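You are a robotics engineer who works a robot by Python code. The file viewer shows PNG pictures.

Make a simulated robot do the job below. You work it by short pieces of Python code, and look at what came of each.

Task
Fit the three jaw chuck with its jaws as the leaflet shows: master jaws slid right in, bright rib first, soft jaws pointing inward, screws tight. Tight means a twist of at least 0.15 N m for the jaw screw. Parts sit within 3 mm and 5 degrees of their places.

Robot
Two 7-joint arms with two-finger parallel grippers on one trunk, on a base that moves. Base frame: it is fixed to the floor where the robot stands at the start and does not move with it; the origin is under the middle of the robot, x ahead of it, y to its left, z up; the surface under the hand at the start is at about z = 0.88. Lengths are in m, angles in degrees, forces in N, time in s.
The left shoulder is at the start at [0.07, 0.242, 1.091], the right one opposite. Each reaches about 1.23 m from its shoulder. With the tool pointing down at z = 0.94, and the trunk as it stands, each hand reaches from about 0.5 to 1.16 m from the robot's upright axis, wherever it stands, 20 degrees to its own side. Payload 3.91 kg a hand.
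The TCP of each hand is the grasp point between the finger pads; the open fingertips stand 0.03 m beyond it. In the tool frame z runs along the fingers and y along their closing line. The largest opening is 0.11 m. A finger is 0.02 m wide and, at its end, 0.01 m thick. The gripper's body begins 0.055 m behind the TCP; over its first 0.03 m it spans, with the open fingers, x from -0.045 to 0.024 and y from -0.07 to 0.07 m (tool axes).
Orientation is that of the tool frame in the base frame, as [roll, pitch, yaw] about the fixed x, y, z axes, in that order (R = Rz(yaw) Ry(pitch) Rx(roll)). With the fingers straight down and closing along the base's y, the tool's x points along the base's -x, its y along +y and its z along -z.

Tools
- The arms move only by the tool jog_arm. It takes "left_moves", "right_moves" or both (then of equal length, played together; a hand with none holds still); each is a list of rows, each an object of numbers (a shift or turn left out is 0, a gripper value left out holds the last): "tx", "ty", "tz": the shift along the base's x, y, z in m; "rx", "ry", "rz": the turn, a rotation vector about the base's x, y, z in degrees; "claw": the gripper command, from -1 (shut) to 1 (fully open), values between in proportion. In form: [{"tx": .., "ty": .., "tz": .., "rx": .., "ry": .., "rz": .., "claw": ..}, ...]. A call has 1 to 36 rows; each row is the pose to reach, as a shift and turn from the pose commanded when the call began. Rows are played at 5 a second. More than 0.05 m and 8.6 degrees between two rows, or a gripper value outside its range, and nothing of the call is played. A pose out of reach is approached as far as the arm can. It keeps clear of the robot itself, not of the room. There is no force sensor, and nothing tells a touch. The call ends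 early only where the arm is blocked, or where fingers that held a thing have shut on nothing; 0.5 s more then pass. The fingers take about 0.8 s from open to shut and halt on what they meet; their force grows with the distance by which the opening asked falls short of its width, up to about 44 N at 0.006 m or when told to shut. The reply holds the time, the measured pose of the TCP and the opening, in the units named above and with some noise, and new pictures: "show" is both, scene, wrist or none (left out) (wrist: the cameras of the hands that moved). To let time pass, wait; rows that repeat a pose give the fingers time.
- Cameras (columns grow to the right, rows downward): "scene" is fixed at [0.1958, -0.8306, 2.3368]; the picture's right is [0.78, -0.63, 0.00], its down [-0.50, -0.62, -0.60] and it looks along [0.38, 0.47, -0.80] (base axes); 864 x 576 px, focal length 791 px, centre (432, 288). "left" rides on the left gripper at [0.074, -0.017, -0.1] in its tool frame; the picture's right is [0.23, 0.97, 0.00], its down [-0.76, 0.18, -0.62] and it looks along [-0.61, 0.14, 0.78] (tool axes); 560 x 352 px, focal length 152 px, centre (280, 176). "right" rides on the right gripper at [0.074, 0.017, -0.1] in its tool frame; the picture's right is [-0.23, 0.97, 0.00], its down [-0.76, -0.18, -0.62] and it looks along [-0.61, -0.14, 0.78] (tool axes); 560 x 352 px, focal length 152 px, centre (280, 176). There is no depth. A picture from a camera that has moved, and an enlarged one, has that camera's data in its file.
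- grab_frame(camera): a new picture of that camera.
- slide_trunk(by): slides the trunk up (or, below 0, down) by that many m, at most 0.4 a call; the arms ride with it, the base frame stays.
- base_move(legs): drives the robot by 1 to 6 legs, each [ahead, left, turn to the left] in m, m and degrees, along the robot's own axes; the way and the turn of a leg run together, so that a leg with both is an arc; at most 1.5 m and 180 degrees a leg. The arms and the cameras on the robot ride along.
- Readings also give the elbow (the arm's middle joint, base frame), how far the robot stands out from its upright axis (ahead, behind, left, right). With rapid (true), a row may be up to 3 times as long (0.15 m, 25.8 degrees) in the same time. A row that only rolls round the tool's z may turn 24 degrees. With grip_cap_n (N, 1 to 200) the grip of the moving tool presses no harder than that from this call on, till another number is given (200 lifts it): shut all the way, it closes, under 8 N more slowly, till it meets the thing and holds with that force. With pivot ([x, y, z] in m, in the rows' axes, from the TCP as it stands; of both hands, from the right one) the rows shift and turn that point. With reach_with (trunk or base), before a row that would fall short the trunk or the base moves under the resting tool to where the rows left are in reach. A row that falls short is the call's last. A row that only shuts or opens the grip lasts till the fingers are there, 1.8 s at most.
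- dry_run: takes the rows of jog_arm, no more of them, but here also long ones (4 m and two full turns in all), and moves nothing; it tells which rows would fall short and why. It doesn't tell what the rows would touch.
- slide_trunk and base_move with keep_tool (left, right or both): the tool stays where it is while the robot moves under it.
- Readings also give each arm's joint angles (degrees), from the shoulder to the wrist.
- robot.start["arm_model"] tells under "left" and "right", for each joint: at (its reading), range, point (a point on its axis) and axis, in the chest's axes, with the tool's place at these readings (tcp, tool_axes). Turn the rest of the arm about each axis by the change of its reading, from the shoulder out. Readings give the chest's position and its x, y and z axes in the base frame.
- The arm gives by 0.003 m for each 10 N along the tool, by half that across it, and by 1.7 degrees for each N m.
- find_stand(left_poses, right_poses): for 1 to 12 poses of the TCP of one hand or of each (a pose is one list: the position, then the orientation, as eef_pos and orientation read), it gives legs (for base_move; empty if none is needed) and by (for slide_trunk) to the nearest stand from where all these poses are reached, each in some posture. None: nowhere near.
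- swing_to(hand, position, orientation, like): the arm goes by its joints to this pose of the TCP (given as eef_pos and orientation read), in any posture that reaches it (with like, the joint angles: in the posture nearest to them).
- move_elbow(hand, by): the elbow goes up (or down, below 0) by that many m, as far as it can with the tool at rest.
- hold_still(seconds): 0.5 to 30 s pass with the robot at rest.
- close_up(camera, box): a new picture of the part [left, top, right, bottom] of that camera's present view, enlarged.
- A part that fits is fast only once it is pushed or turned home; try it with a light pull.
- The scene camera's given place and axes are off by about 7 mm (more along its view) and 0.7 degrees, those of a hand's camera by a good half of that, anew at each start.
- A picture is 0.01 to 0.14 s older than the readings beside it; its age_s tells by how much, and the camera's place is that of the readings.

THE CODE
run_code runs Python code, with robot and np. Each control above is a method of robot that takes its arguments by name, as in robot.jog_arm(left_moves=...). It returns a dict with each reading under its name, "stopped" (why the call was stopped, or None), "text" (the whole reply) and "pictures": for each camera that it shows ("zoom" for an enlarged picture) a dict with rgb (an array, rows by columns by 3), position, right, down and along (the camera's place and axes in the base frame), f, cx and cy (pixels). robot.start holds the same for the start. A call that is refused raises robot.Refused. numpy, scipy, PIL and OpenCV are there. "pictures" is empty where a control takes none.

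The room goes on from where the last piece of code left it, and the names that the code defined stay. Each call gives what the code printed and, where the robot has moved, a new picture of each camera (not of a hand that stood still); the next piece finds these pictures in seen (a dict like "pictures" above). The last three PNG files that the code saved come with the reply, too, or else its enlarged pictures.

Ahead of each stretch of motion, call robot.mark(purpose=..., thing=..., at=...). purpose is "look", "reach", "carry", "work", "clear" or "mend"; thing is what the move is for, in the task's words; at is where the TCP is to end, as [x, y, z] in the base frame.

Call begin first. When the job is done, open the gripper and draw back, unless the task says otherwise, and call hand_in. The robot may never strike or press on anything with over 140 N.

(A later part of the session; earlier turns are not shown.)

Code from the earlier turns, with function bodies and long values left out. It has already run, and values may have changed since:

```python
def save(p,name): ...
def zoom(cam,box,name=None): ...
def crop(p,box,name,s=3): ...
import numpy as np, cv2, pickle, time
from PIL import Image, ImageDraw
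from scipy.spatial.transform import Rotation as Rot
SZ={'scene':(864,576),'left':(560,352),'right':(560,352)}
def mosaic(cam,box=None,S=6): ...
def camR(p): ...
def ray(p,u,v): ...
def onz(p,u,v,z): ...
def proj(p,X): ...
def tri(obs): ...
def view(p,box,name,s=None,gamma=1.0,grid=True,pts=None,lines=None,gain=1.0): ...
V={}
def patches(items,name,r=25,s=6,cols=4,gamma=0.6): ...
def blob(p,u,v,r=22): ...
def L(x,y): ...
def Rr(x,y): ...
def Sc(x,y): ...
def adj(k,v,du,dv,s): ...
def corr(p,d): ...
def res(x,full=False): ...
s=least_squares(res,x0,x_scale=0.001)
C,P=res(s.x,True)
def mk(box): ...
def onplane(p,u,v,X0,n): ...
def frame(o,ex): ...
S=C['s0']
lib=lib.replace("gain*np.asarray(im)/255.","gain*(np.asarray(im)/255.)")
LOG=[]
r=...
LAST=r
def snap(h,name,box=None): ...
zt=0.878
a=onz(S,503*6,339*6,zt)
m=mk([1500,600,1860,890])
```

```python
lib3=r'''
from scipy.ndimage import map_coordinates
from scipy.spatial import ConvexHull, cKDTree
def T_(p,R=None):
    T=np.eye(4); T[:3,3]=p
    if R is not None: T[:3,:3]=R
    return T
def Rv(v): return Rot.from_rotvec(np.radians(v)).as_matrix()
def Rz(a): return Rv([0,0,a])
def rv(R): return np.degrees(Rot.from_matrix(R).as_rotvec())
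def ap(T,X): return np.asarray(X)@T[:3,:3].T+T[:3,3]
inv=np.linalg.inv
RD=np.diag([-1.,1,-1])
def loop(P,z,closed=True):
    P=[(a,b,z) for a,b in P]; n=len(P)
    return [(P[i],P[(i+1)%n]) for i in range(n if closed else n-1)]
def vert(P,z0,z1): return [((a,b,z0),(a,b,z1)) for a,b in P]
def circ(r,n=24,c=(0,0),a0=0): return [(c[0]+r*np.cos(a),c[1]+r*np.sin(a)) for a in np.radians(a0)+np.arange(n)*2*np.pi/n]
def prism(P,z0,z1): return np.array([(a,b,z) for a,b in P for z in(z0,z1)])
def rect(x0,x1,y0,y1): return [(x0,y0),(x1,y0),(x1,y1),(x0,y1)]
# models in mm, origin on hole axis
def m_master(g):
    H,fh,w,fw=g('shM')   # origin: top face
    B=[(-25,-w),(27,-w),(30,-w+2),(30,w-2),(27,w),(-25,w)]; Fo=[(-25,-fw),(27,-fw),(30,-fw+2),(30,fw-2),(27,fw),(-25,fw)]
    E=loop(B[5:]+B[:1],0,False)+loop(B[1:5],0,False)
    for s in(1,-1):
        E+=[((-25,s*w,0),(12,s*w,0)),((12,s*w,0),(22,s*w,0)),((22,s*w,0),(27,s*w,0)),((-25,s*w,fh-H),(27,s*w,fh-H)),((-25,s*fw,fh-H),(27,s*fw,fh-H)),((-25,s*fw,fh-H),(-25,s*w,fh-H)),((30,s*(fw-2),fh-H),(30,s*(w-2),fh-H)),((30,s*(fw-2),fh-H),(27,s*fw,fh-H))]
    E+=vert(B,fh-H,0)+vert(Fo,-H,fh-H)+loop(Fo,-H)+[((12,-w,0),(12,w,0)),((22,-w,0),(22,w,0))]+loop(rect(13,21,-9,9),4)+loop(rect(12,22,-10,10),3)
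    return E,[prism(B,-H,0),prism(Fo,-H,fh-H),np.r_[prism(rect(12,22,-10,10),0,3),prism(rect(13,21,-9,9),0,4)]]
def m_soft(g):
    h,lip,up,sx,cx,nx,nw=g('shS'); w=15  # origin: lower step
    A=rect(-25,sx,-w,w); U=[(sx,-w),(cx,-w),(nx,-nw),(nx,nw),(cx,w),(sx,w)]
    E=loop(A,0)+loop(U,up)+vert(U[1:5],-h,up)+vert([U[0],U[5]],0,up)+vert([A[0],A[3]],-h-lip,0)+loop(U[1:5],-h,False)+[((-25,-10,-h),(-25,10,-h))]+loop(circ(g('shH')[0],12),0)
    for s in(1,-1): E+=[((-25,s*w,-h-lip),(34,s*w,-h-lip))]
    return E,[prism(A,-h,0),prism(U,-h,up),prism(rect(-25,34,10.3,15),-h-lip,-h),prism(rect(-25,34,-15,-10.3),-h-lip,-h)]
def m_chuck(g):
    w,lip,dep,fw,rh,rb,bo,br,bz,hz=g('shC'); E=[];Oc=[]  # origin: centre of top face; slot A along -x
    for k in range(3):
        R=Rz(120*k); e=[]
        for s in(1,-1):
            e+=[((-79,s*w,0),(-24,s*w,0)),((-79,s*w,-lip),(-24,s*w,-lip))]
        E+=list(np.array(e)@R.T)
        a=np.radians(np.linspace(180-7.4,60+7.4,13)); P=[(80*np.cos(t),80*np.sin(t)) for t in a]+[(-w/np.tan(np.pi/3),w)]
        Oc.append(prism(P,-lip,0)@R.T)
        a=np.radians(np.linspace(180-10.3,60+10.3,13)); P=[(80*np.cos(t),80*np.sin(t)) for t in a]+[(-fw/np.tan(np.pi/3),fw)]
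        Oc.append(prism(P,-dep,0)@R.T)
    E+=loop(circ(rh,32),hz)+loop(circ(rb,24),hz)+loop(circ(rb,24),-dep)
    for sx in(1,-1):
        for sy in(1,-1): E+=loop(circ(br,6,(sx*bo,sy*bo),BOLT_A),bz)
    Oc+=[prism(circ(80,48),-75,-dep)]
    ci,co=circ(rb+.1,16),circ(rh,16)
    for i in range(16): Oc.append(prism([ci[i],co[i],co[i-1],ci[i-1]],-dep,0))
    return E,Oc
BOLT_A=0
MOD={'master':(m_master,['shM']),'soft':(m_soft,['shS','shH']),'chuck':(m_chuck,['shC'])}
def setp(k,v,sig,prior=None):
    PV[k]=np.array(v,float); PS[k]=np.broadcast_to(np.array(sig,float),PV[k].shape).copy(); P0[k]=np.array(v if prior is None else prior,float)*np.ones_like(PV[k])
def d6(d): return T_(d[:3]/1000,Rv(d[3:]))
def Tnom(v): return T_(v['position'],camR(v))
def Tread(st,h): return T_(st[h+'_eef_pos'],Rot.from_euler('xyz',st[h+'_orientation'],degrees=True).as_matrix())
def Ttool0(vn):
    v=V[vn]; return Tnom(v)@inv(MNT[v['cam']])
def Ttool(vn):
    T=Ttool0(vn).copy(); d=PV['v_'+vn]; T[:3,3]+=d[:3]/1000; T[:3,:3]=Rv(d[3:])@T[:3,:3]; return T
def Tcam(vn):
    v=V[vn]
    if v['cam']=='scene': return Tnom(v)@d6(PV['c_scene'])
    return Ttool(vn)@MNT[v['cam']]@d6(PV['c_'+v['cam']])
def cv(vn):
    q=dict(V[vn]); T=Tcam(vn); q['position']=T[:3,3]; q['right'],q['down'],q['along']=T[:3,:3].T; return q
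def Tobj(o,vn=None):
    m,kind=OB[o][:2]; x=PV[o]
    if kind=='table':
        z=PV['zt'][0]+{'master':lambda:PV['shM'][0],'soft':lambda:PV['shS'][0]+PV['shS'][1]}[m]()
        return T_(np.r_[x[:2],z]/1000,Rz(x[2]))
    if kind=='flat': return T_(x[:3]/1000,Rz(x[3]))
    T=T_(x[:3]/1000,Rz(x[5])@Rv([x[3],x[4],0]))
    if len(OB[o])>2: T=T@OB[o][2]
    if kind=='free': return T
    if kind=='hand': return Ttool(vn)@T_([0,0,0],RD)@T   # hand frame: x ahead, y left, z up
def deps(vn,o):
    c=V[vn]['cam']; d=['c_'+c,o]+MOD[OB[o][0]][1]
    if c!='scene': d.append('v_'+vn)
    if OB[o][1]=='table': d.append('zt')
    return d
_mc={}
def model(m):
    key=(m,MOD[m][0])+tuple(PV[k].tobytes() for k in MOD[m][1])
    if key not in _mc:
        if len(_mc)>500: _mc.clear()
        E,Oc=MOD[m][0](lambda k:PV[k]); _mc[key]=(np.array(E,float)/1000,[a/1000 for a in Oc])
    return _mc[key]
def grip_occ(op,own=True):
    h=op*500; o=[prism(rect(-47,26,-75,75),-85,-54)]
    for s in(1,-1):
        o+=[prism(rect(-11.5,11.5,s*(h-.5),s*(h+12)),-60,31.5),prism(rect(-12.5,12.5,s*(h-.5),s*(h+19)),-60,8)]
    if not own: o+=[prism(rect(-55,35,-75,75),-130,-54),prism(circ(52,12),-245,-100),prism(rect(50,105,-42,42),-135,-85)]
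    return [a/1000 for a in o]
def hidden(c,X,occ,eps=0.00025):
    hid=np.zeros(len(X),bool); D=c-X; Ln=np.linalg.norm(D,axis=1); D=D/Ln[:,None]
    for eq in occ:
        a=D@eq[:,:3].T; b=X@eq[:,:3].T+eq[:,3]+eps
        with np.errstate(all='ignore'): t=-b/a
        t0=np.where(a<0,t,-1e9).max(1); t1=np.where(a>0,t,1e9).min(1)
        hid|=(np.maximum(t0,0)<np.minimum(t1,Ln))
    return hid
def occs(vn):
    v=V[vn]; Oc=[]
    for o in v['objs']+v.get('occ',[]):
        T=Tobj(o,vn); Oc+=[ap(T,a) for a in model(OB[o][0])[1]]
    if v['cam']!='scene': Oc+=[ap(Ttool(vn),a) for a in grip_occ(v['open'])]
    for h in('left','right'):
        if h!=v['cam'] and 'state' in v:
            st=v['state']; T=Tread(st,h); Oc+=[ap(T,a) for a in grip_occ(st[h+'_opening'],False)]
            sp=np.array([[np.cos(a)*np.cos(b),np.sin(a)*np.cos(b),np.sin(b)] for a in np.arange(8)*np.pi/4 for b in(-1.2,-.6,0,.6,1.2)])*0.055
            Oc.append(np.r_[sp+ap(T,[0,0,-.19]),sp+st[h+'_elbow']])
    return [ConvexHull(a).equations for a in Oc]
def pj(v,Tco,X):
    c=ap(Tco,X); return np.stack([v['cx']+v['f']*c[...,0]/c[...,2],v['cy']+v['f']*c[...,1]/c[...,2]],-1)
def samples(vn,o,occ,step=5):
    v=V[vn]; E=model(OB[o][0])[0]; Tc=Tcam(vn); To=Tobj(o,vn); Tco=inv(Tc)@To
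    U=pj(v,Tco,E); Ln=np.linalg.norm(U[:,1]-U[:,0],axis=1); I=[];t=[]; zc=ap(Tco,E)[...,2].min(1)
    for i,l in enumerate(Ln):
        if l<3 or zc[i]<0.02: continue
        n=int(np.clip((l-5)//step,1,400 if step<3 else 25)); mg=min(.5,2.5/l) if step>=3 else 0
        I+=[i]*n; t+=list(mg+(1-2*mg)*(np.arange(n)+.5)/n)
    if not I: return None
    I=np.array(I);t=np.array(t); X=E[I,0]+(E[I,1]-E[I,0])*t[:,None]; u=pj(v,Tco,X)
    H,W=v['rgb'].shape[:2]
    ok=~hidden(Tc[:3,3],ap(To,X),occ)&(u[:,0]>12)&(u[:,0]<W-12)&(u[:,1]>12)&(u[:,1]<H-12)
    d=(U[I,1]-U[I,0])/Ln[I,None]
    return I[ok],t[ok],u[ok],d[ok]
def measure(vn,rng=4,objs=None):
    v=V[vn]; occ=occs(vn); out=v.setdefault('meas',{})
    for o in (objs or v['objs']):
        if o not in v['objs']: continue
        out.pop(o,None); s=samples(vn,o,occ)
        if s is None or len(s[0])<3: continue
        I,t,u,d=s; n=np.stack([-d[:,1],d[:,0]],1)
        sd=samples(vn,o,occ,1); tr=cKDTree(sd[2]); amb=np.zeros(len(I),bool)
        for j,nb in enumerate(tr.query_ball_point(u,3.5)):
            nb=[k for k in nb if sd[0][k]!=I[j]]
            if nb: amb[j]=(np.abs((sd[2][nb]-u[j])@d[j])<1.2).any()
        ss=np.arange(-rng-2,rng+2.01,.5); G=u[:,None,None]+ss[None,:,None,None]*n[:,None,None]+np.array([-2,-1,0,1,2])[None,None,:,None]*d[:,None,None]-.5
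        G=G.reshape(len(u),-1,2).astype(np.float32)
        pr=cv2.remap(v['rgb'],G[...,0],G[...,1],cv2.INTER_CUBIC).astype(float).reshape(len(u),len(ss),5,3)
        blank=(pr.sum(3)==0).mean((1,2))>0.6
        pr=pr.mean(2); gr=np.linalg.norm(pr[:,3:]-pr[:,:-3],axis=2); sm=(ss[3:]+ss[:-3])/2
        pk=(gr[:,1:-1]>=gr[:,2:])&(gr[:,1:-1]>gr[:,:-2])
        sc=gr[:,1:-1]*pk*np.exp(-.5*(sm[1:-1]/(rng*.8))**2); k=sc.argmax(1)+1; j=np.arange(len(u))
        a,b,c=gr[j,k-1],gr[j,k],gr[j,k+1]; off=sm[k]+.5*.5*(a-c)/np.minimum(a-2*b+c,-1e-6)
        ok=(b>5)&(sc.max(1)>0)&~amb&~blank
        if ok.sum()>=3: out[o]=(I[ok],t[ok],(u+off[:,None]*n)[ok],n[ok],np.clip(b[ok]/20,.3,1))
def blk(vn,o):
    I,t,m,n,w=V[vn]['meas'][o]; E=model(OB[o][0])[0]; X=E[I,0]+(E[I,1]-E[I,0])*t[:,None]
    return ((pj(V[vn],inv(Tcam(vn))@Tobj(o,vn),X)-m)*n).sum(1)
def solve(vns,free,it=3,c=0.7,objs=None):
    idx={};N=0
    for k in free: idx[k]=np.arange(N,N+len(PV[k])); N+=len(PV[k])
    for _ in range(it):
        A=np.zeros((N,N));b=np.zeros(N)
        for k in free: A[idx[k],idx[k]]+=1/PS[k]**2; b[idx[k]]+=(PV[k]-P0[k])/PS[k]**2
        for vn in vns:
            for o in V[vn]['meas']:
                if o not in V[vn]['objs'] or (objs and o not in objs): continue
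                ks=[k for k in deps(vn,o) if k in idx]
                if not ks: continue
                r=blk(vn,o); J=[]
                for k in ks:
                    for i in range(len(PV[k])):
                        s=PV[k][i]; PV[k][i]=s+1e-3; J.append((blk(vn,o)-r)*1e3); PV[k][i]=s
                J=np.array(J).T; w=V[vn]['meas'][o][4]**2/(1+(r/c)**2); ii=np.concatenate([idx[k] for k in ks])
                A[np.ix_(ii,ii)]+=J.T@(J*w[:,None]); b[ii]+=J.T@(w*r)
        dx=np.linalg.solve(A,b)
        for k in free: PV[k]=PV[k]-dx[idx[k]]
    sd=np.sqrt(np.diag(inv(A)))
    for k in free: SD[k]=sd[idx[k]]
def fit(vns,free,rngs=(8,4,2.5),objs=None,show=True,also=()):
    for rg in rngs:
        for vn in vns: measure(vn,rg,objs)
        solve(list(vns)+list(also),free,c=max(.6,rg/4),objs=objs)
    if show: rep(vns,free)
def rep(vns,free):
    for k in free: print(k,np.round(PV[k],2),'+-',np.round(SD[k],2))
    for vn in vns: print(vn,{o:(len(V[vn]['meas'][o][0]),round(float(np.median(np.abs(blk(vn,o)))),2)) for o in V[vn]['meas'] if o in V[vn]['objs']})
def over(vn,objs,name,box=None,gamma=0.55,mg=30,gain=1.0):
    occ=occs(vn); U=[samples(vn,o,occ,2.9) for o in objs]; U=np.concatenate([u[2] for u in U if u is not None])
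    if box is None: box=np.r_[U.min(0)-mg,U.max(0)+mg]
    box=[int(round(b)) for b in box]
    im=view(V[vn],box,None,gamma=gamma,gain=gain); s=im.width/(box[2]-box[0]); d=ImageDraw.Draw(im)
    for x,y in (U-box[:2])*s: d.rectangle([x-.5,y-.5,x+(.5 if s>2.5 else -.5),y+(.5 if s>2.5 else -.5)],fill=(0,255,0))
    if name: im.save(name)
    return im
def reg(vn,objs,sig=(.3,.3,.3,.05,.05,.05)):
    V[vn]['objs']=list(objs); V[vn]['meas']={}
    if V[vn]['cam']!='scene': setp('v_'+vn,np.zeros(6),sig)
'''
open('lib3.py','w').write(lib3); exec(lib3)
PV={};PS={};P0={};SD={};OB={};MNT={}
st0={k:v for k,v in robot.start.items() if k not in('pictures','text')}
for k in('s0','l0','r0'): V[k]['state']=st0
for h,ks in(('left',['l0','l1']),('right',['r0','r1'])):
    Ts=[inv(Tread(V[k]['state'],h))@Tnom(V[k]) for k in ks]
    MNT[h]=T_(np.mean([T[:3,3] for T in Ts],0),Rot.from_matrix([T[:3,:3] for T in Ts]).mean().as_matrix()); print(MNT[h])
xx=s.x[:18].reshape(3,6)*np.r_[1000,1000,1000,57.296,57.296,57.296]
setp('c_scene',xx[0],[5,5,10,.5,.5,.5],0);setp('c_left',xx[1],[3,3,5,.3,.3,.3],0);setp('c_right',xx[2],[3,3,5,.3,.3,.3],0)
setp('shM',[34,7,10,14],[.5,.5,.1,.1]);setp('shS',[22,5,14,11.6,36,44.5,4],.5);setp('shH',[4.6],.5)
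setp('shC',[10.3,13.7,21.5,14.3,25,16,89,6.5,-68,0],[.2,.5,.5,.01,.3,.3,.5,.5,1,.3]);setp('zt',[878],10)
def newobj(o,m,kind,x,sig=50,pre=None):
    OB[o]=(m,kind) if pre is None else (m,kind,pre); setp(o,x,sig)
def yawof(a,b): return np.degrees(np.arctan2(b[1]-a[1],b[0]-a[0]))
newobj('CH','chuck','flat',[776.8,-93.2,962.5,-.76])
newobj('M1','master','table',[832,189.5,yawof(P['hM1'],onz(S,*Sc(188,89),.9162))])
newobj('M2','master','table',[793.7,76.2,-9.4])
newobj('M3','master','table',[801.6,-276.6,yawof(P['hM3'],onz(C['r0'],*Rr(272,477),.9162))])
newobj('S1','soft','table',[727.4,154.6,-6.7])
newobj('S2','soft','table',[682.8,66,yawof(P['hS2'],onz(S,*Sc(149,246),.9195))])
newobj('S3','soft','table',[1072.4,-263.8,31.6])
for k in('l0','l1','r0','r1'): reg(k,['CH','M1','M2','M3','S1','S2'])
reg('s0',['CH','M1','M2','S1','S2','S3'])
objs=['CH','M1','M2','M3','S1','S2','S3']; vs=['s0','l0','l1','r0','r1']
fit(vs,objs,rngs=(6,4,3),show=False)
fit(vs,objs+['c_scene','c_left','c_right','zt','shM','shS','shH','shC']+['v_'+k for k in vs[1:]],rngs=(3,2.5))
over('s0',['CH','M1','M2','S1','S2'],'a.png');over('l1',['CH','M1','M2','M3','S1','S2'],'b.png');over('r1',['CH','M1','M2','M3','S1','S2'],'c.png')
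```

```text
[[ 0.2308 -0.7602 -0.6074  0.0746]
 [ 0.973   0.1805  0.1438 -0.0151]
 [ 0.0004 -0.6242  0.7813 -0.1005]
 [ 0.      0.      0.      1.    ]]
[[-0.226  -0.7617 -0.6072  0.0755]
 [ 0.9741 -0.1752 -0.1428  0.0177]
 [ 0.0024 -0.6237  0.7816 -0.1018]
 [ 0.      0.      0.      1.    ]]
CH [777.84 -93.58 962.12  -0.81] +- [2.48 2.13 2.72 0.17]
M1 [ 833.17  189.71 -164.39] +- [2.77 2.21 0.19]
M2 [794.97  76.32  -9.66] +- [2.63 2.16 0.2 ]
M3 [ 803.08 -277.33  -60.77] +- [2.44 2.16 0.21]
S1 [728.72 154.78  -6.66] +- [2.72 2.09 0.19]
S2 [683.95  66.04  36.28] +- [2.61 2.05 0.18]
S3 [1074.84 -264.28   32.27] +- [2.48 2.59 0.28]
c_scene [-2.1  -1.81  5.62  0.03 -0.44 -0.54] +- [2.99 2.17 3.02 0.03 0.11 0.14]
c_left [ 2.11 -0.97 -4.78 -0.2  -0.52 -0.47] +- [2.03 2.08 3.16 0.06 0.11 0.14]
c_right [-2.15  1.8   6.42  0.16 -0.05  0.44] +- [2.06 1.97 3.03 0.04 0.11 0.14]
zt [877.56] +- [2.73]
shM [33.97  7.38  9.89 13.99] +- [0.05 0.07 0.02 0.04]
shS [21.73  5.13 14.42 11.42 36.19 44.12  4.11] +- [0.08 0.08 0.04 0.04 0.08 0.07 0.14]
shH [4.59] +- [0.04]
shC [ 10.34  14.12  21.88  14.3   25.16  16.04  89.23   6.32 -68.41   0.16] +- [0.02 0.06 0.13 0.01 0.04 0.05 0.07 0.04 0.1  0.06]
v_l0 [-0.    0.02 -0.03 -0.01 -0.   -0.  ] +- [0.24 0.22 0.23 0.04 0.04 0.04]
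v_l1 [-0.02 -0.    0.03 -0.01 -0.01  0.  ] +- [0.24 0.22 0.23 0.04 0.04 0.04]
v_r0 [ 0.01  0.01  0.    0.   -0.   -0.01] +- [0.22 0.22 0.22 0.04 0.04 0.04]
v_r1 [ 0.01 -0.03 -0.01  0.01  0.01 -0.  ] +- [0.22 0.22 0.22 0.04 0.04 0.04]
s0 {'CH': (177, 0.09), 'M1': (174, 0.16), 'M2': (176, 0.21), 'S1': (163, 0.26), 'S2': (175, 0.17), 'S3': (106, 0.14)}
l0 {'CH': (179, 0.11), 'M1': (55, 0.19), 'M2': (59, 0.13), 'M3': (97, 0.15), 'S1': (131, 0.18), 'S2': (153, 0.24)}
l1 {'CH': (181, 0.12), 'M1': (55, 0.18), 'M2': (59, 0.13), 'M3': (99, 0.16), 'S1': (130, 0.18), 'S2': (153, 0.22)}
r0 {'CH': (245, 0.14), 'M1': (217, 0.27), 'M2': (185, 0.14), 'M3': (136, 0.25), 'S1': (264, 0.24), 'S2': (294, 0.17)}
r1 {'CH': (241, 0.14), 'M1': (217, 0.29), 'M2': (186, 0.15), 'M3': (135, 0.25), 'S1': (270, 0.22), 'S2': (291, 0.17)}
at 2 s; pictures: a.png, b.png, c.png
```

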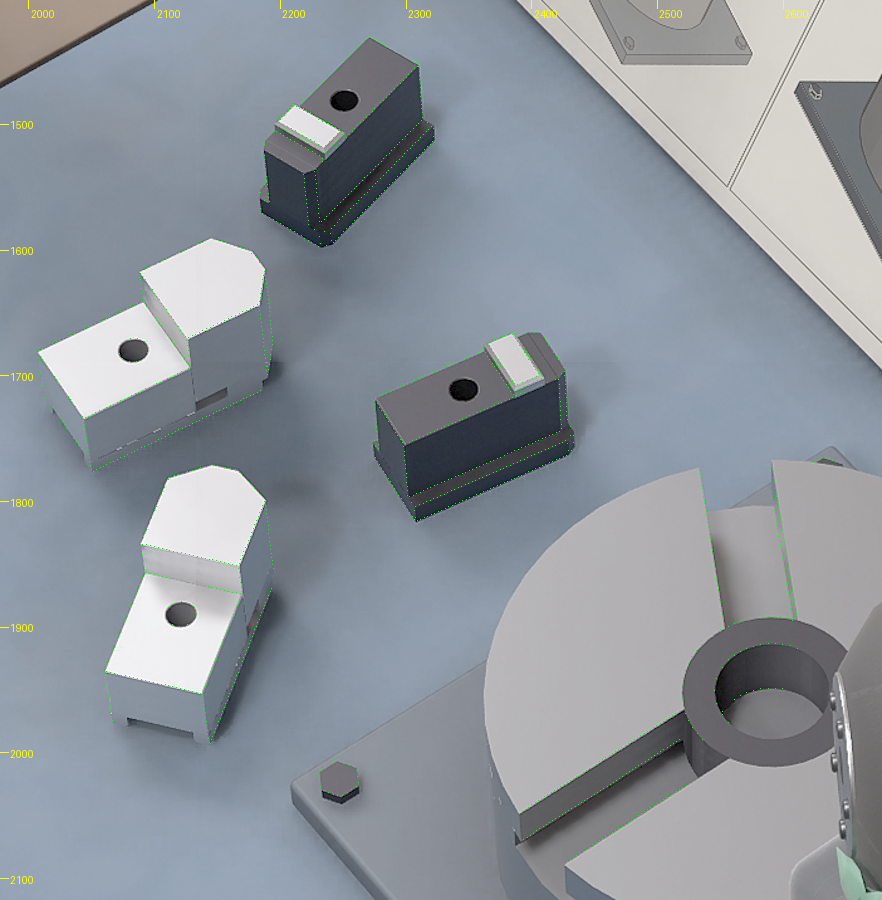

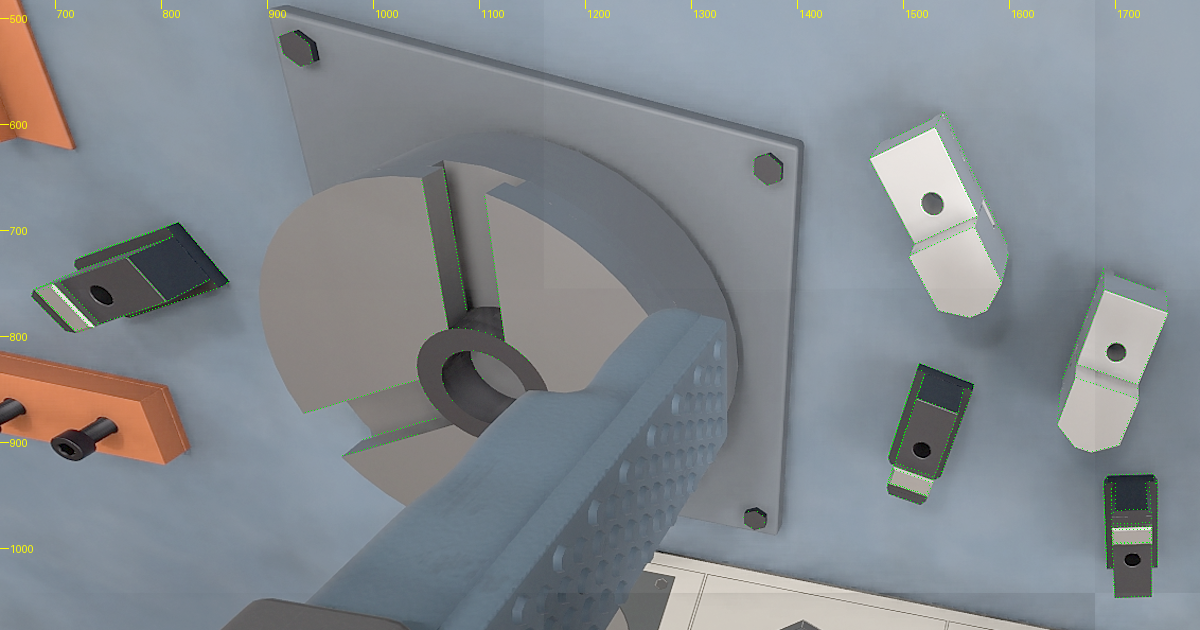

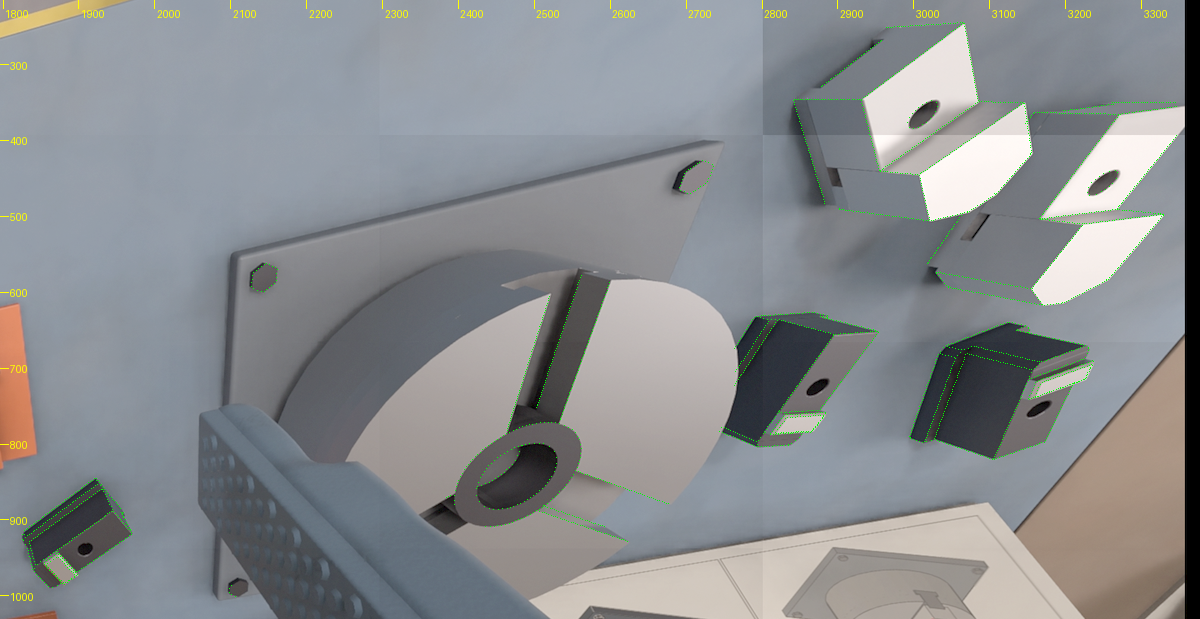

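```python
lib4=r'''
from scipy.spatial.transform import Slerp
def pose(p,psi): return T_(np.array(p,float),Rz(psi)@RD)
def cur(h):
    p=robot.grab_frame(camera=h)['pictures'][h]; T=Tnom(p)@inv(MNT[h]); T[:3,3]=(T[:3,3]+np.array(LAST[h+'_eef_pos']))/2; return T
def psi_of(T): R=T[:3,:3]@RD; return np.degrees(np.arctan2(R[1,0],R[0,0]))
def desc(T):
    ps=psi_of(T); return f"{np.round(T[:3,3]*1000,2)} psi {ps:.2f} tilt {np.round(rv(T[:3,:3]@RD@Rz(-ps))[:2],2)}"
def diff(A,B): return np.r_[(A[:3,3]-B[:3,3])*1000,rv(A[:3,:3]@B[:3,:3].T)]
def add(T,d):
    d=np.r_[d,np.zeros(6-len(d))]; return T_(T[:3,3]+d[:3]/1000,Rv(d[3:])@T[:3,:3])
def claw(op): return float(np.clip(op/0.11*2-1,-1,1))
def dense(T0,wps,vl,va,blend):
    Ts=[T0]+list(wps); s=[0]
    for a,b in zip(Ts,Ts[1:]):
        d=diff(b,a); s.append(s[-1]+max(np.linalg.norm(d[:3])/vl,np.linalg.norm(d[3:])/va,1e-3))
    s=np.array(s); Pp=np.array([T[:3,3] for T in Ts]); sl=Slerp(s,Rot.from_matrix([T[:3,:3] for T in Ts]))
    def f(u):
        x=u*s[-1]; b=min(blend,x,s[-1]-x); xs=np.clip(x+np.linspace(-b,b,9),0,s[-1])
        return T_(np.array([np.interp(xs,s,Pp[:,i]).mean() for i in range(3)]),sl(xs).mean().as_matrix())
    return f,s[-1]
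def ease(n):
    w=np.minimum(1,np.minimum(np.arange(n)+1,n-np.arange(n))/2.5); return np.cumsum(w)/w.sum()
def plan(moves,vl=42,va=8.3,blend=0.6,n=None):
    F={h:dense(CMD[h],w,vl,va,blend) for h,w in moves.items()}
    if n is None: n=int(np.ceil(max(L for f,L in F.values())+1.65))
    return {h:[f(u) for u in ease(n)] for h,(f,L) in F.items()}
def rows_of(h,Ts,op=None):
    out=[]; n=len(Ts); prev=np.zeros(3)
    for i,T in enumerate(Ts):
        d=diff(T,CMD[h]); r=d[3:]; a=np.linalg.norm(r)
        if a>1e-6: r=min([r/a*(a+360*k) for k in(-2,-1,0,1)],key=lambda q:np.linalg.norm(q-prev))
        prev=r
        row=dict(tx=d[0]/1000,ty=d[1]/1000,tz=d[2]/1000,rx=r[0],ry=r[1],rz=r[2])
        if op is not None:
            o=op[i] if isinstance(op,(list,np.ndarray)) else op
            if o is not None: row['claw']=claw(o)
        out.append({k:round(float(v),6) for k,v in row.items()})
    return out
def dry(pl):
    r=robot.dry_run(**{h+'_moves':rows_of(h,Ts) for h,Ts in pl.items()}); print(r['text']); return r
def play(pl,op=None,quiet=False,**kw):
    global LAST
    op=op or {}
    r=robot.jog_arm(**{h+'_moves':rows_of(h,Ts,op.get(h)) for h,Ts in pl.items()},**kw); LAST=r
    for h,Ts in pl.items():
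        T=cur(h); CMD[h]=Ts[-1].copy(); e=diff(T,CMD[h]); ERR[h]=e
        LOG.append((r['time_s'],h,CMD[h].copy(),T,r[h+'_opening'],r[h+'_joint angles']))
        if not quiet or r['stopped']: print(f"t={r['time_s']} {h} n={len(Ts)} {desc(T)} err {np.round(e,2)} open {r[h+'_opening']*1000:.1f} q {r[h+'_joint angles']}")
    if r['stopped']:
        print(r['text']); raise RuntimeError('stopped: '+str(r['stopped']))
    return r
def go(h,wps,op=None,vl=42,va=8.3,blend=0.6,n=None,**kw):
    if not isinstance(wps,list): wps=[wps]
    return play(plan({h:wps},vl,va,blend,n),{h:op},**kw)
def grip(h,op,**kw): return play({h:[CMD[h]]},{h:op},**kw)
def mark(pu,th,T): robot.mark(purpose=pu,thing=th,at=[round(float(a),4) for a in T[:3,3]])
def autobox(h,objs,mg=8):
    if h=='scene': Tc=Tcam('s0'); v=V['s0']
    else:
        Tc=cur(h)@MNT[h]@d6(PV['c_'+h]); v=V['l0']
    U=[]
    for o in objs:
        if OB[o][1]=='hand': To=cur(HELD[o])@inhand(o)
        else: To=Tobj(o)
        X=ap(inv(Tc)@To,model(OB[o][0])[0].reshape(-1,3)); X=X[X[:,2]>.02]; U.append(pj(v,np.eye(4),X)/6)
    U=np.concatenate(U); W,H=SZ[h]
    U=U[(U[:,0]>0)&(U[:,0]<W)&(U[:,1]>0)&(U[:,1]<(H if h=='scene' else 250))]
    return [max(0,U[:,0].min()-mg),max(0,U[:,1].min()-mg),min(W,U[:,0].max()+mg),min(H,U[:,1].max()+mg)]
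def inhand(o):
    x=PV[o]; T=T_([0,0,0],RD)@T_(x[:3]/1000,Rz(x[5])@Rv([x[3],x[4],0]))
    return T@OB[o][2] if len(OB[o])>2 else T
def look(h,name,objs,box=None):
    snap(h,name,box or autobox(h,objs)); reg(name,objs)
'''
open('lib4.py','w').write(lib4); exec(lib4)
CMD={'left':pose([0.6299,0.121,1.2133],0),'right':pose([0.653,-0.3406,1.1516],0)}; ERR={}; HELD={}
def at(o,x,z,dpsi=0):
    T=Tobj(o); p=ap(T,np.array([x,0,z])/1000); return pose(p,np.degrees(np.arctan2(T[1,0],T[0,0]))+dpsi)
def slot(k,r,z,dpsi=0):
    T=Tobj('CH')@T_([0,0,0],Rz(120*k)); p=ap(T,np.array([-r,0,z])/1000); return pose(p,np.degrees(np.arctan2(T[1,0],T[0,0]))+dpsi)
for k in range(3): print(k,desc(slot(k,50,30)))
dry({'left':[at('M2',2.5,60),at('M2',2.5,20),at('M2',2.5,100),slot(0,115,32),slot(0,52,32),slot(0,52,80),at('M1',2.5,70,180),at('M1',2.5,20,180),slot(2,115,32,180),slot(2,52,32,180)]})
dry({'right':[at('M3',2.5,60),at('M3',2.5,20),at('M3',2.5,100,-90),slot(1,115,32),slot(1,52,32),slot(1,52,90),at('S3',0,100,180),at('S3',0,15,180)]})
```

```text
0 [727.85 -92.88 992.12] psi -0.81 tilt [0. 0.]
1 [ 802.23 -137.23  992.12] psi 119.19 tilt [0. 0.]
2 [803.45 -50.63 992.12] psi -120.81 tilt [0. 0.]
every row is in reach
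every row is in reach
at 2 s; pictures: scene
```

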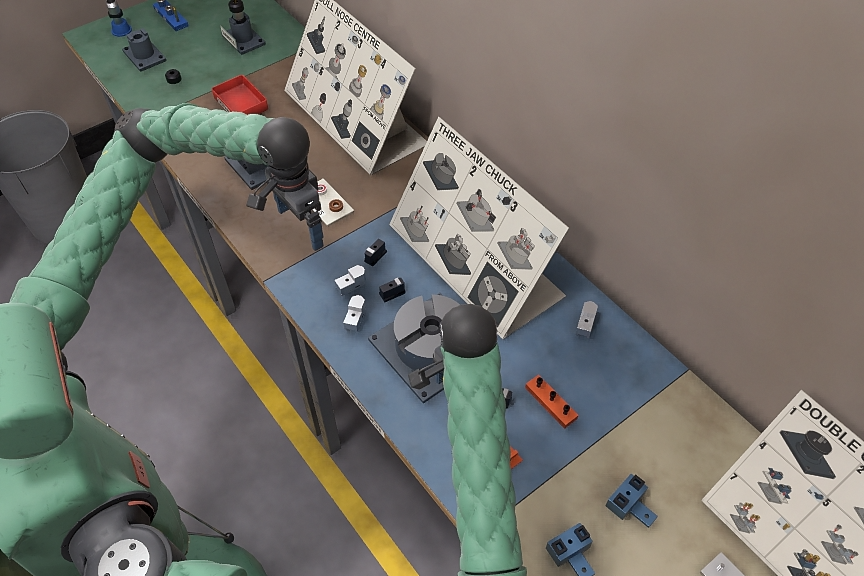

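```python
Tl=at('M2',2.5,60); Tr=at('M3',2.5,60)
mark('reach','master jaws',Tl)
pl=plan({'left':[add(Tl,[-15,0,60]),Tl],'right':[add(Tr,[-15,-5,60]),Tr]})
play(pl,{'left':0.045,'right':0.045})
look('left','l2',['CH','M1','M2','S1']); look('right','r2',['CH','M3'])
look('scene','s2',['CH','M1','M2','M3','S1','S2','S3'],[310,225,620,490])
fit(['l2','r2'],['v_l2','v_r2'],rngs=(),show=False) 
over('l2',V['l2']['objs'],'a.png');over('r2',V['r2']['objs'],'b.png')
```

```text
t=4.9 left n=11 [794.21  78.33 971.2 ] psi -10.01 tilt [ 0.21 -0.18] err [-3.23  2.43 -0.32  0.21 -0.18 -0.35] open 44.8 q [96.0, 34.2, -89.6, 98.8, -85.3, 92.6, -125.0]
t=4.9 right n=11 [ 799.48 -279.16  972.8 ] psi -60.77 tilt [ 0.26 -0.06] err [-4.83  0.35  1.28  0.26 -0.06 -0.  ] open 44.7 q [93.9, 50.4, -86.5, 100.4, -86.7, 95.5, -69.1]
at 5 s; pictures: scene, right, left, a.png, b.png
```

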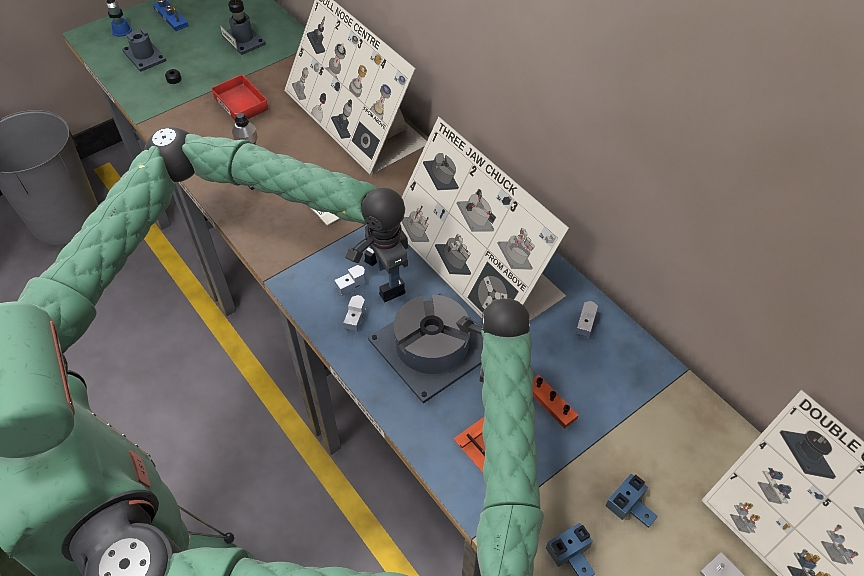

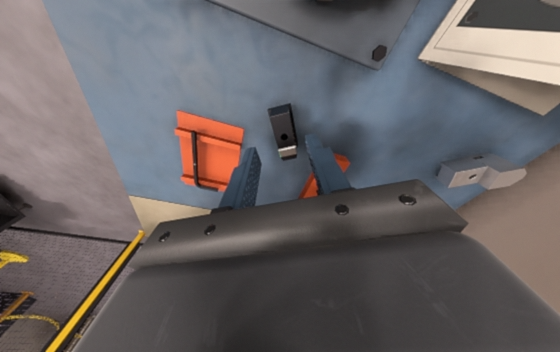

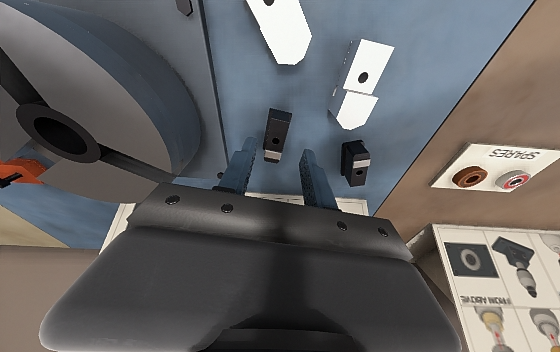

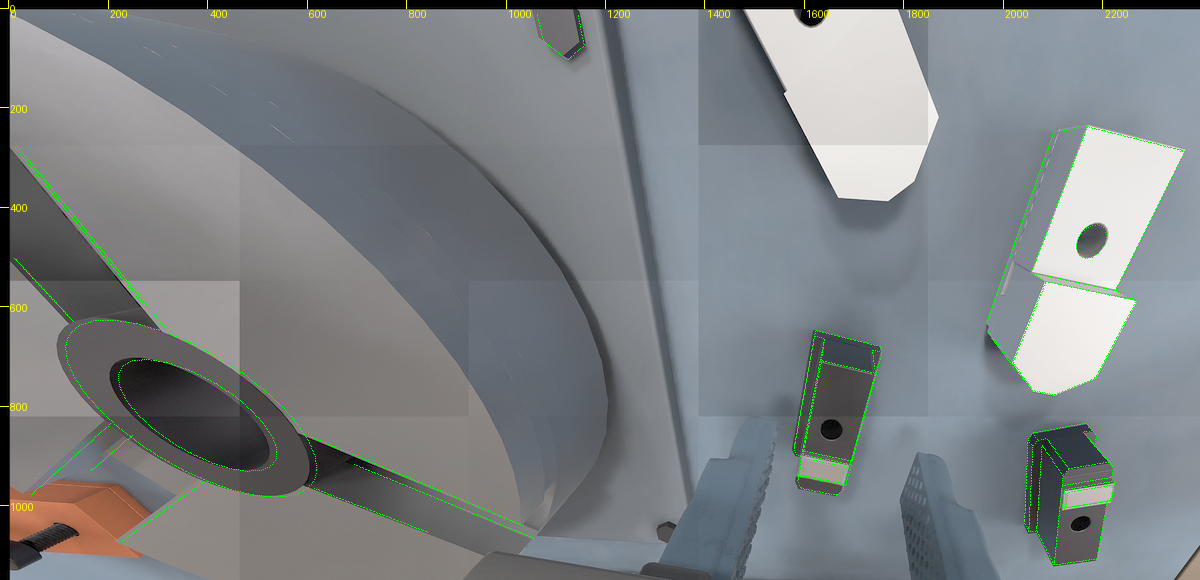

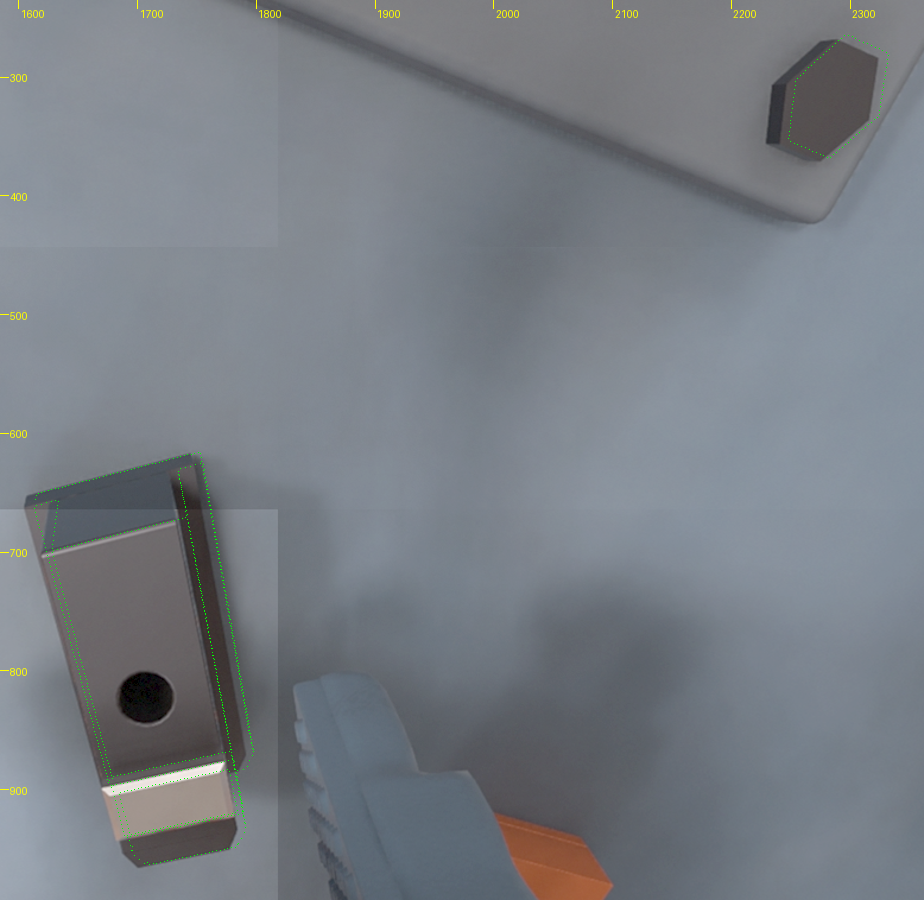

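```python
print(LAST['text'])
def lock(vn,rngs=(18,12,8,4,2.5),extra=(),sig=(3,3,3,.3,.3,.3),show=True):
    k='v_'+vn; old=PS[k].copy(); PS[k]=np.array(sig,float); fit([vn],[k]+list(extra),rngs,show=show); PS[k]=old
V['l2']['objs'].append('S2')
lock('l2');
snap('right','r2',[170,0,540,200]); reg('r2',['CH','M3','S3']); lock('r2')
V['s2']['objs']=['CH','S1','S2','S3']
fit(['s2'],['c_scene'],(3,))
vs=['s0','l0','l1','r0','r1','l2','r2','s2']
def allfree(vs,sh=True):
    o=[]
    for v in vs:
        for k in V[v]['objs']:
            for d in deps(v,k):
                if d not in o and (sh or not d.startswith('sh')): o.append(d)
    return sorted(o)
solve(vs,allfree(vs),it=6,c=5)
fit(vs,allfree(vs),(2.5,))
over('l2',V['l2']['objs'],'a.png');over('r2',V['r2']['objs'],'b.png'); over('s2',['CH'],'c.png')
```

```text
time_s: 4.9
left_eef_pos: [0.7939, 0.0794, 0.9708]
left_orientation: [179.9, 0.3, 170.2]
left_opening: 0.0448
left_joint angles: [96.0, 34.2, -89.6, 98.8, -85.3, 92.6, -125.0]
left_elbow: [0.5348, 0.5108, 1.1409]
right_eef_pos: [0.7999, -0.2786, 0.9726]
right_orientation: [179.9, -0.2, 119.2]
right_opening: 0.0447
right_joint angles: [93.9, 50.4, -86.5, 100.4, -86.7, 95.5, -69.1]
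right_elbow: [0.4426, -0.6356, 1.1187]
left joints allow a turn about the tool's z of: [40.0, -300.0]
right joints allow a turn about the tool's z of: [240.0, -100.0]
trunk travel left (down, up): [-0.536, 0.404]
robot x, y, heading: [-0.0024, -0.0004, -0.0]
stands out: [0.861, 0.27, 0.593, 0.723]
chest position: [0.0118, -0.0017, 1.091]
chest axes: [[0.9999, 0.0, -0.0105], [0.0, 1.0, 0.0012], [0.0105, -0.0012, 0.9999]]
v_l2 [ 0.41  1.25 -1.03 -0.22 -0.06  0.1 ] +- [0.02 0.02 0.02 0.01 0.02 0.  ]
l2 {'CH': (524, 0.33), 'M1': (291, 0.24), 'M2': (153, 0.41), 'S1': (264, 0.47), 'S2': (138, 0.42)}
v_r2 [ 1.51  0.69 -0.45 -0.05  0.03  0.14] +- [0.03 0.14 0.11 0.08 0.02 0.01]
r2 {'CH': (49, 0.34), 'M3': (159, 0.42), 'S3': (118, 0.4)}
c_scene [-1.73 -1.93  5.61  0.02 -0.45 -0.54] +- [0.65 0.74 0.23 0.02 0.02 0.01]
s2 {'CH': (234, 0.1), 'S1': (134, 0.28), 'S2': (179, 0.2), 'S3': (106, 0.15)}
CH [777.38 -92.95 962.75  -0.96] +- [0.89 0.4  2.48 0.13]
M1 [ 833.47  189.97 -164.54] +- [1.52 0.47 0.14]
M2 [794.95  76.69  -9.82] +- [1.27 0.43 0.15]
M3 [ 802.   -276.59  -60.93] +- [0.54 0.38 0.16]
S1 [729.03 155.34  -6.79] +- [1.44 0.45 0.14]
S2 [684.01  66.8   36.16] +- [1.24 0.46 0.14]
S3 [1073.77 -264.46   31.97] +- [0.59 0.83 0.17]
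c_left [ 3.63 -0.69 -4.5  -0.24 -0.67 -0.42] +- [0.49 1.75 2.22 0.04 0.09 0.11]
c_right [-1.22  1.04  5.46  0.15 -0.11  0.54] +- [0.62 1.55 1.99 0.04 0.09 0.11]
c_scene [-5.78 -1.79  5.9   0.04 -0.33 -0.42] +- [1.71 1.59 2.16 0.02 0.08 0.11]
shC [ 10.35  14.1   21.82  14.3   25.13  16.05  89.15   6.26 -68.18   0.23] +- [0.01 0.04 0.11 0.01 0.02 0.02 0.04 0.02 0.06 0.02]
shH [4.66] +- [0.02]
shM [33.98  7.42  9.89 13.99] +- [0.04 0.06 0.02 0.03]
shS [21.68  5.13 14.44 11.4  36.05 44.01  4.06] +- [0.06 0.07 0.03 0.02 0.05 0.04 0.06]
v_l0 [-0.02 -0.18  0.16  0.03  0.01 -0.04] +- [0.22 0.2  0.2  0.03 0.04 0.03]
v_l1 [-0.03 -0.2   0.22  0.04  0.01 -0.04] +- [0.22 0.2  0.2  0.03 0.04 0.03]
v_l2 [ 0.1   0.4  -0.36 -0.09 -0.01  0.08] +- [0.22 0.21 0.2  0.03 0.04 0.03]
v_r0 [-0.01  0.03  0.01  0.02 -0.   -0.05] +- [0.22 0.21 0.19 0.03 0.03 0.03]
v_r1 [-0.02 -0.01  0.    0.02  0.   -0.04] +- [0.22 0.21 0.19 0.03 0.03 0.03]
v_r2 [-0.01 -0.06 -0.03 -0.02  0.03  0.07] +- [0.3  0.3  0.2  0.04 0.03 0.03]
zt [878.44] +- [2.49]
s0 {'CH': (181, 0.09), 'M1': (175, 0.17), 'M2': (175, 0.18), 'S1': (161, 0.24), 'S2': (173, 0.17), 'S3': (109, 0.15)}
l0 {'CH': (167, 0.09), 'M1': (59, 0.27), 'M2': (59, 0.1), 'M3': (94, 0.15), 'S1': (131, 0.18), 'S2': (153, 0.21)}
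l1 {'CH': (168, 0.09), 'M1': (59, 0.24), 'M2': (59, 0.1), 'M3': (98, 0.14), 'S1': (130, 0.21), 'S2': (153, 0.2)}
r0 {'CH': (252, 0.13), 'M1': (218, 0.31), 'M2': (186, 0.12), 'M3': (137, 0.24), 'S1': (262, 0.26), 'S2': (294, 0.23)}
r1 {'CH': (248, 0.14), 'M1': (217, 0.3), 'M2': (187, 0.15), 'M3': (137, 0.24), 'S1': (267, 0.27), 'S2': (291, 0.24)}
l2 {'CH': (523, 0.2), 'M1': (292, 0.24), 'M2': (153, 0.22), 'S1': (269, 0.38), 'S2': (141, 0.39)}
r2 {'CH': (49, 0.08), 'M3': (159, 0.41), 'S3': (148, 0.2)}
s2 {'CH': (236, 0.08), 'S1': (137, 0.27), 'S2': (178, 0.18), 'S3': (109, 0.14)}
at 5 s; pictures: a.png, b.png, c.png
```

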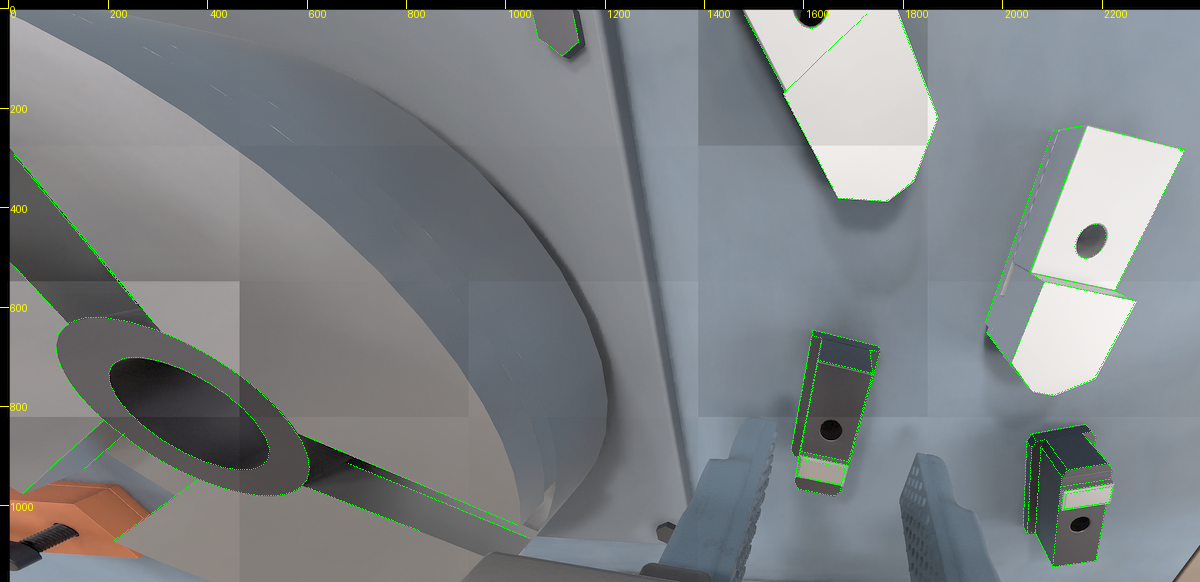

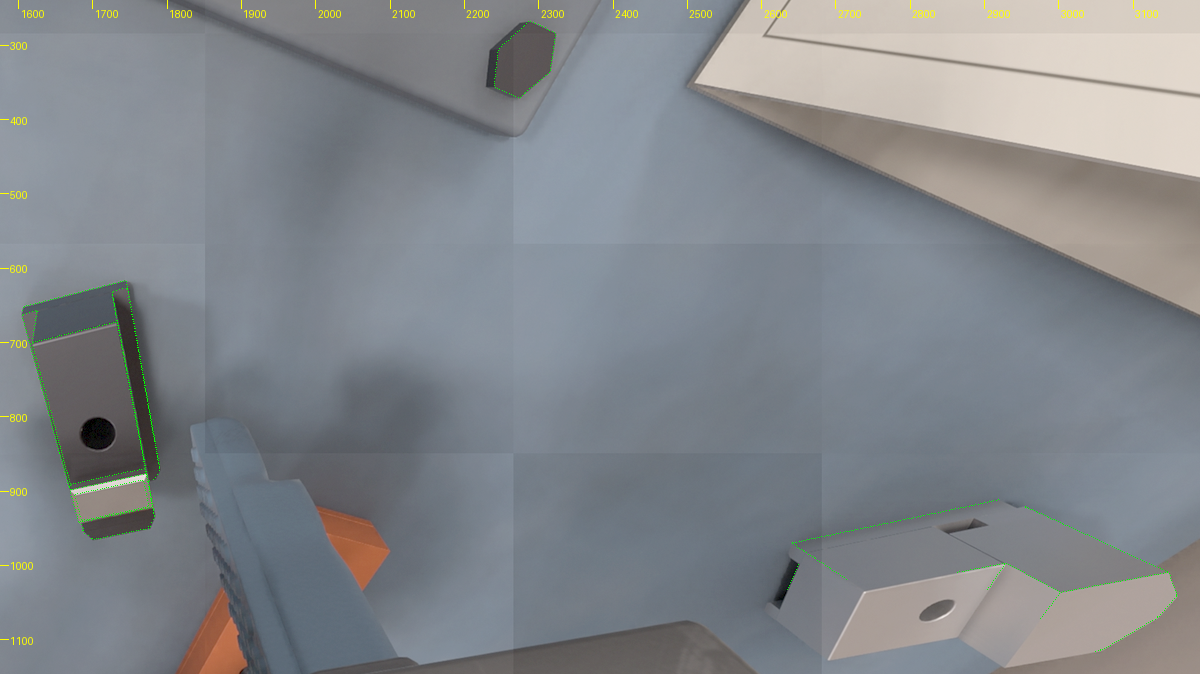

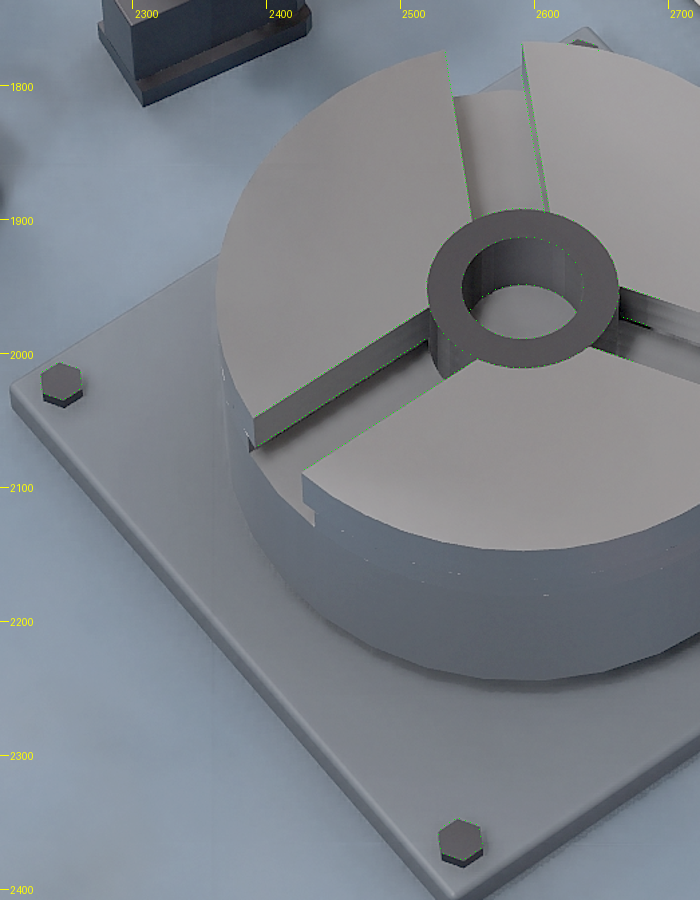

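```python
for h,k in(('left','l2'),('right','r2')):
    print(h,'view',desc(Ttool0(k)),'| seen',desc(Tnom(seen[h])@inv(MNT[h])),'| read',desc(Tread(LAST,h)))
LAST=robot.hold_still(seconds=0.5); print(LAST['time_s'],LAST['chest position'],LAST['left_joint angles'])
for h in('left','right'):
    p=robot.grab_frame(camera=h)['pictures'][h]
    print(h,'cam',desc(Tnom(p)@inv(MNT[h])),'| read',desc(Tread(LAST,h)))
```

```text
left view [794.51  77.26 971.6 ] psi -10.01 tilt [ 0.21 -0.18] | seen [794.51  77.26 971.6 ] psi -10.01 tilt [ 0.21 -0.18] | read [793.9  79.4 970.8] psi -9.80 tilt [ 0.05 -0.31]
right view [ 799.05 -279.72  973.01] psi -60.77 tilt [ 0.26 -0.06] | seen [ 799.05 -279.72  973.01] psi -60.77 tilt [ 0.26 -0.06] | read [ 799.9 -278.6  972.6] psi -60.80 tilt [0.22 0.01]
5.4 [0.0119, -0.0018, 1.091] [96.0, 34.1, -89.6, 98.8, -85.2, 92.7, -125.0]
left cam [794.58  76.96 971.88] psi -10.02 tilt [ 0.22 -0.16] | read [794.1  79.1 971.1] psi -9.80 tilt [ 0.05 -0.31]
right cam [ 799.29 -279.89  972.67] psi -60.78 tilt [ 0.28 -0.04] | read [ 800.1 -278.9  972.3] psi -60.80 tilt [0.22 0.01]
at 5 s; pictures: scene
```

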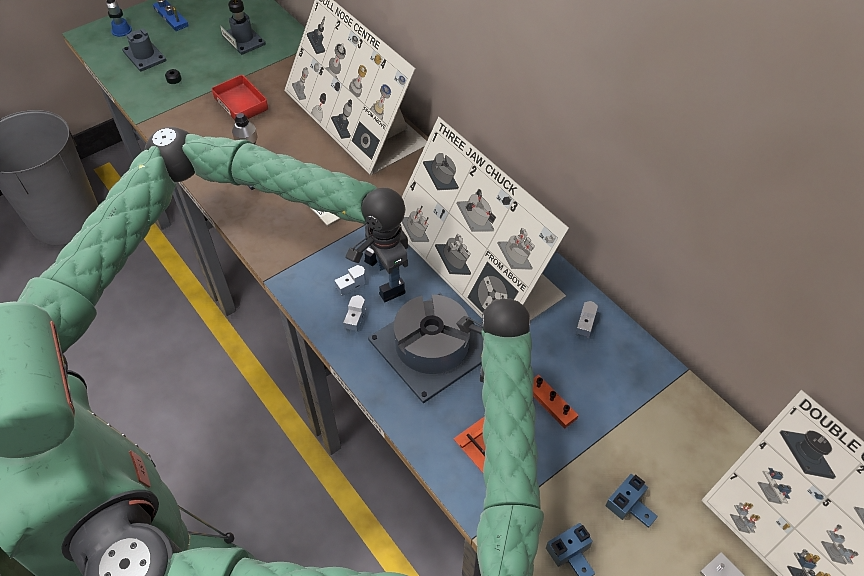

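```python
def tipview(vn,s,r=75,sc=4):
    v=V[vn]; h=v['open']/2; q=cv(vn); T=Ttool(vn)
    c=proj(q,ap(T,[0.003,s*(h+.002),.024])); box=[int(c[0])-r,int(c[1])-r,int(c[0])+r,int(c[1])+r]
    Ls=[proj(q,ap(T,[[.01,s*h,-.01],[.01,s*h,.03],[-.01,s*h,.03],[-.01,s*h,-.01]])),proj(q,ap(T,[[.01,s*h,.03],[.01,s*(h+.01),.03],[.01,s*(h+.01),0.01]]))]
    return view(v,box,None,s=sc,gamma=.6,lines=Ls,gain=1.6)
def mont(ims,name,cols=2):
    w=max(i.width for i in ims);h=max(i.height for i in ims); rows=(len(ims)+cols-1)//cols
    can=Image.new('RGB',(w*cols,h*rows))
    for i,im in enumerate(ims): can.paste(im,((i%cols)*w,(i//cols)*h))
    can.save(name)
mont([tipview(v,s) for v in('l1','l2') for s in(-1,1)],'a.png')
mont([tipview(v,s) for v in('r1','r2') for s in(-1,1)],'b.png')
```

```text
at 5 s; pictures: a.png, b.png
```

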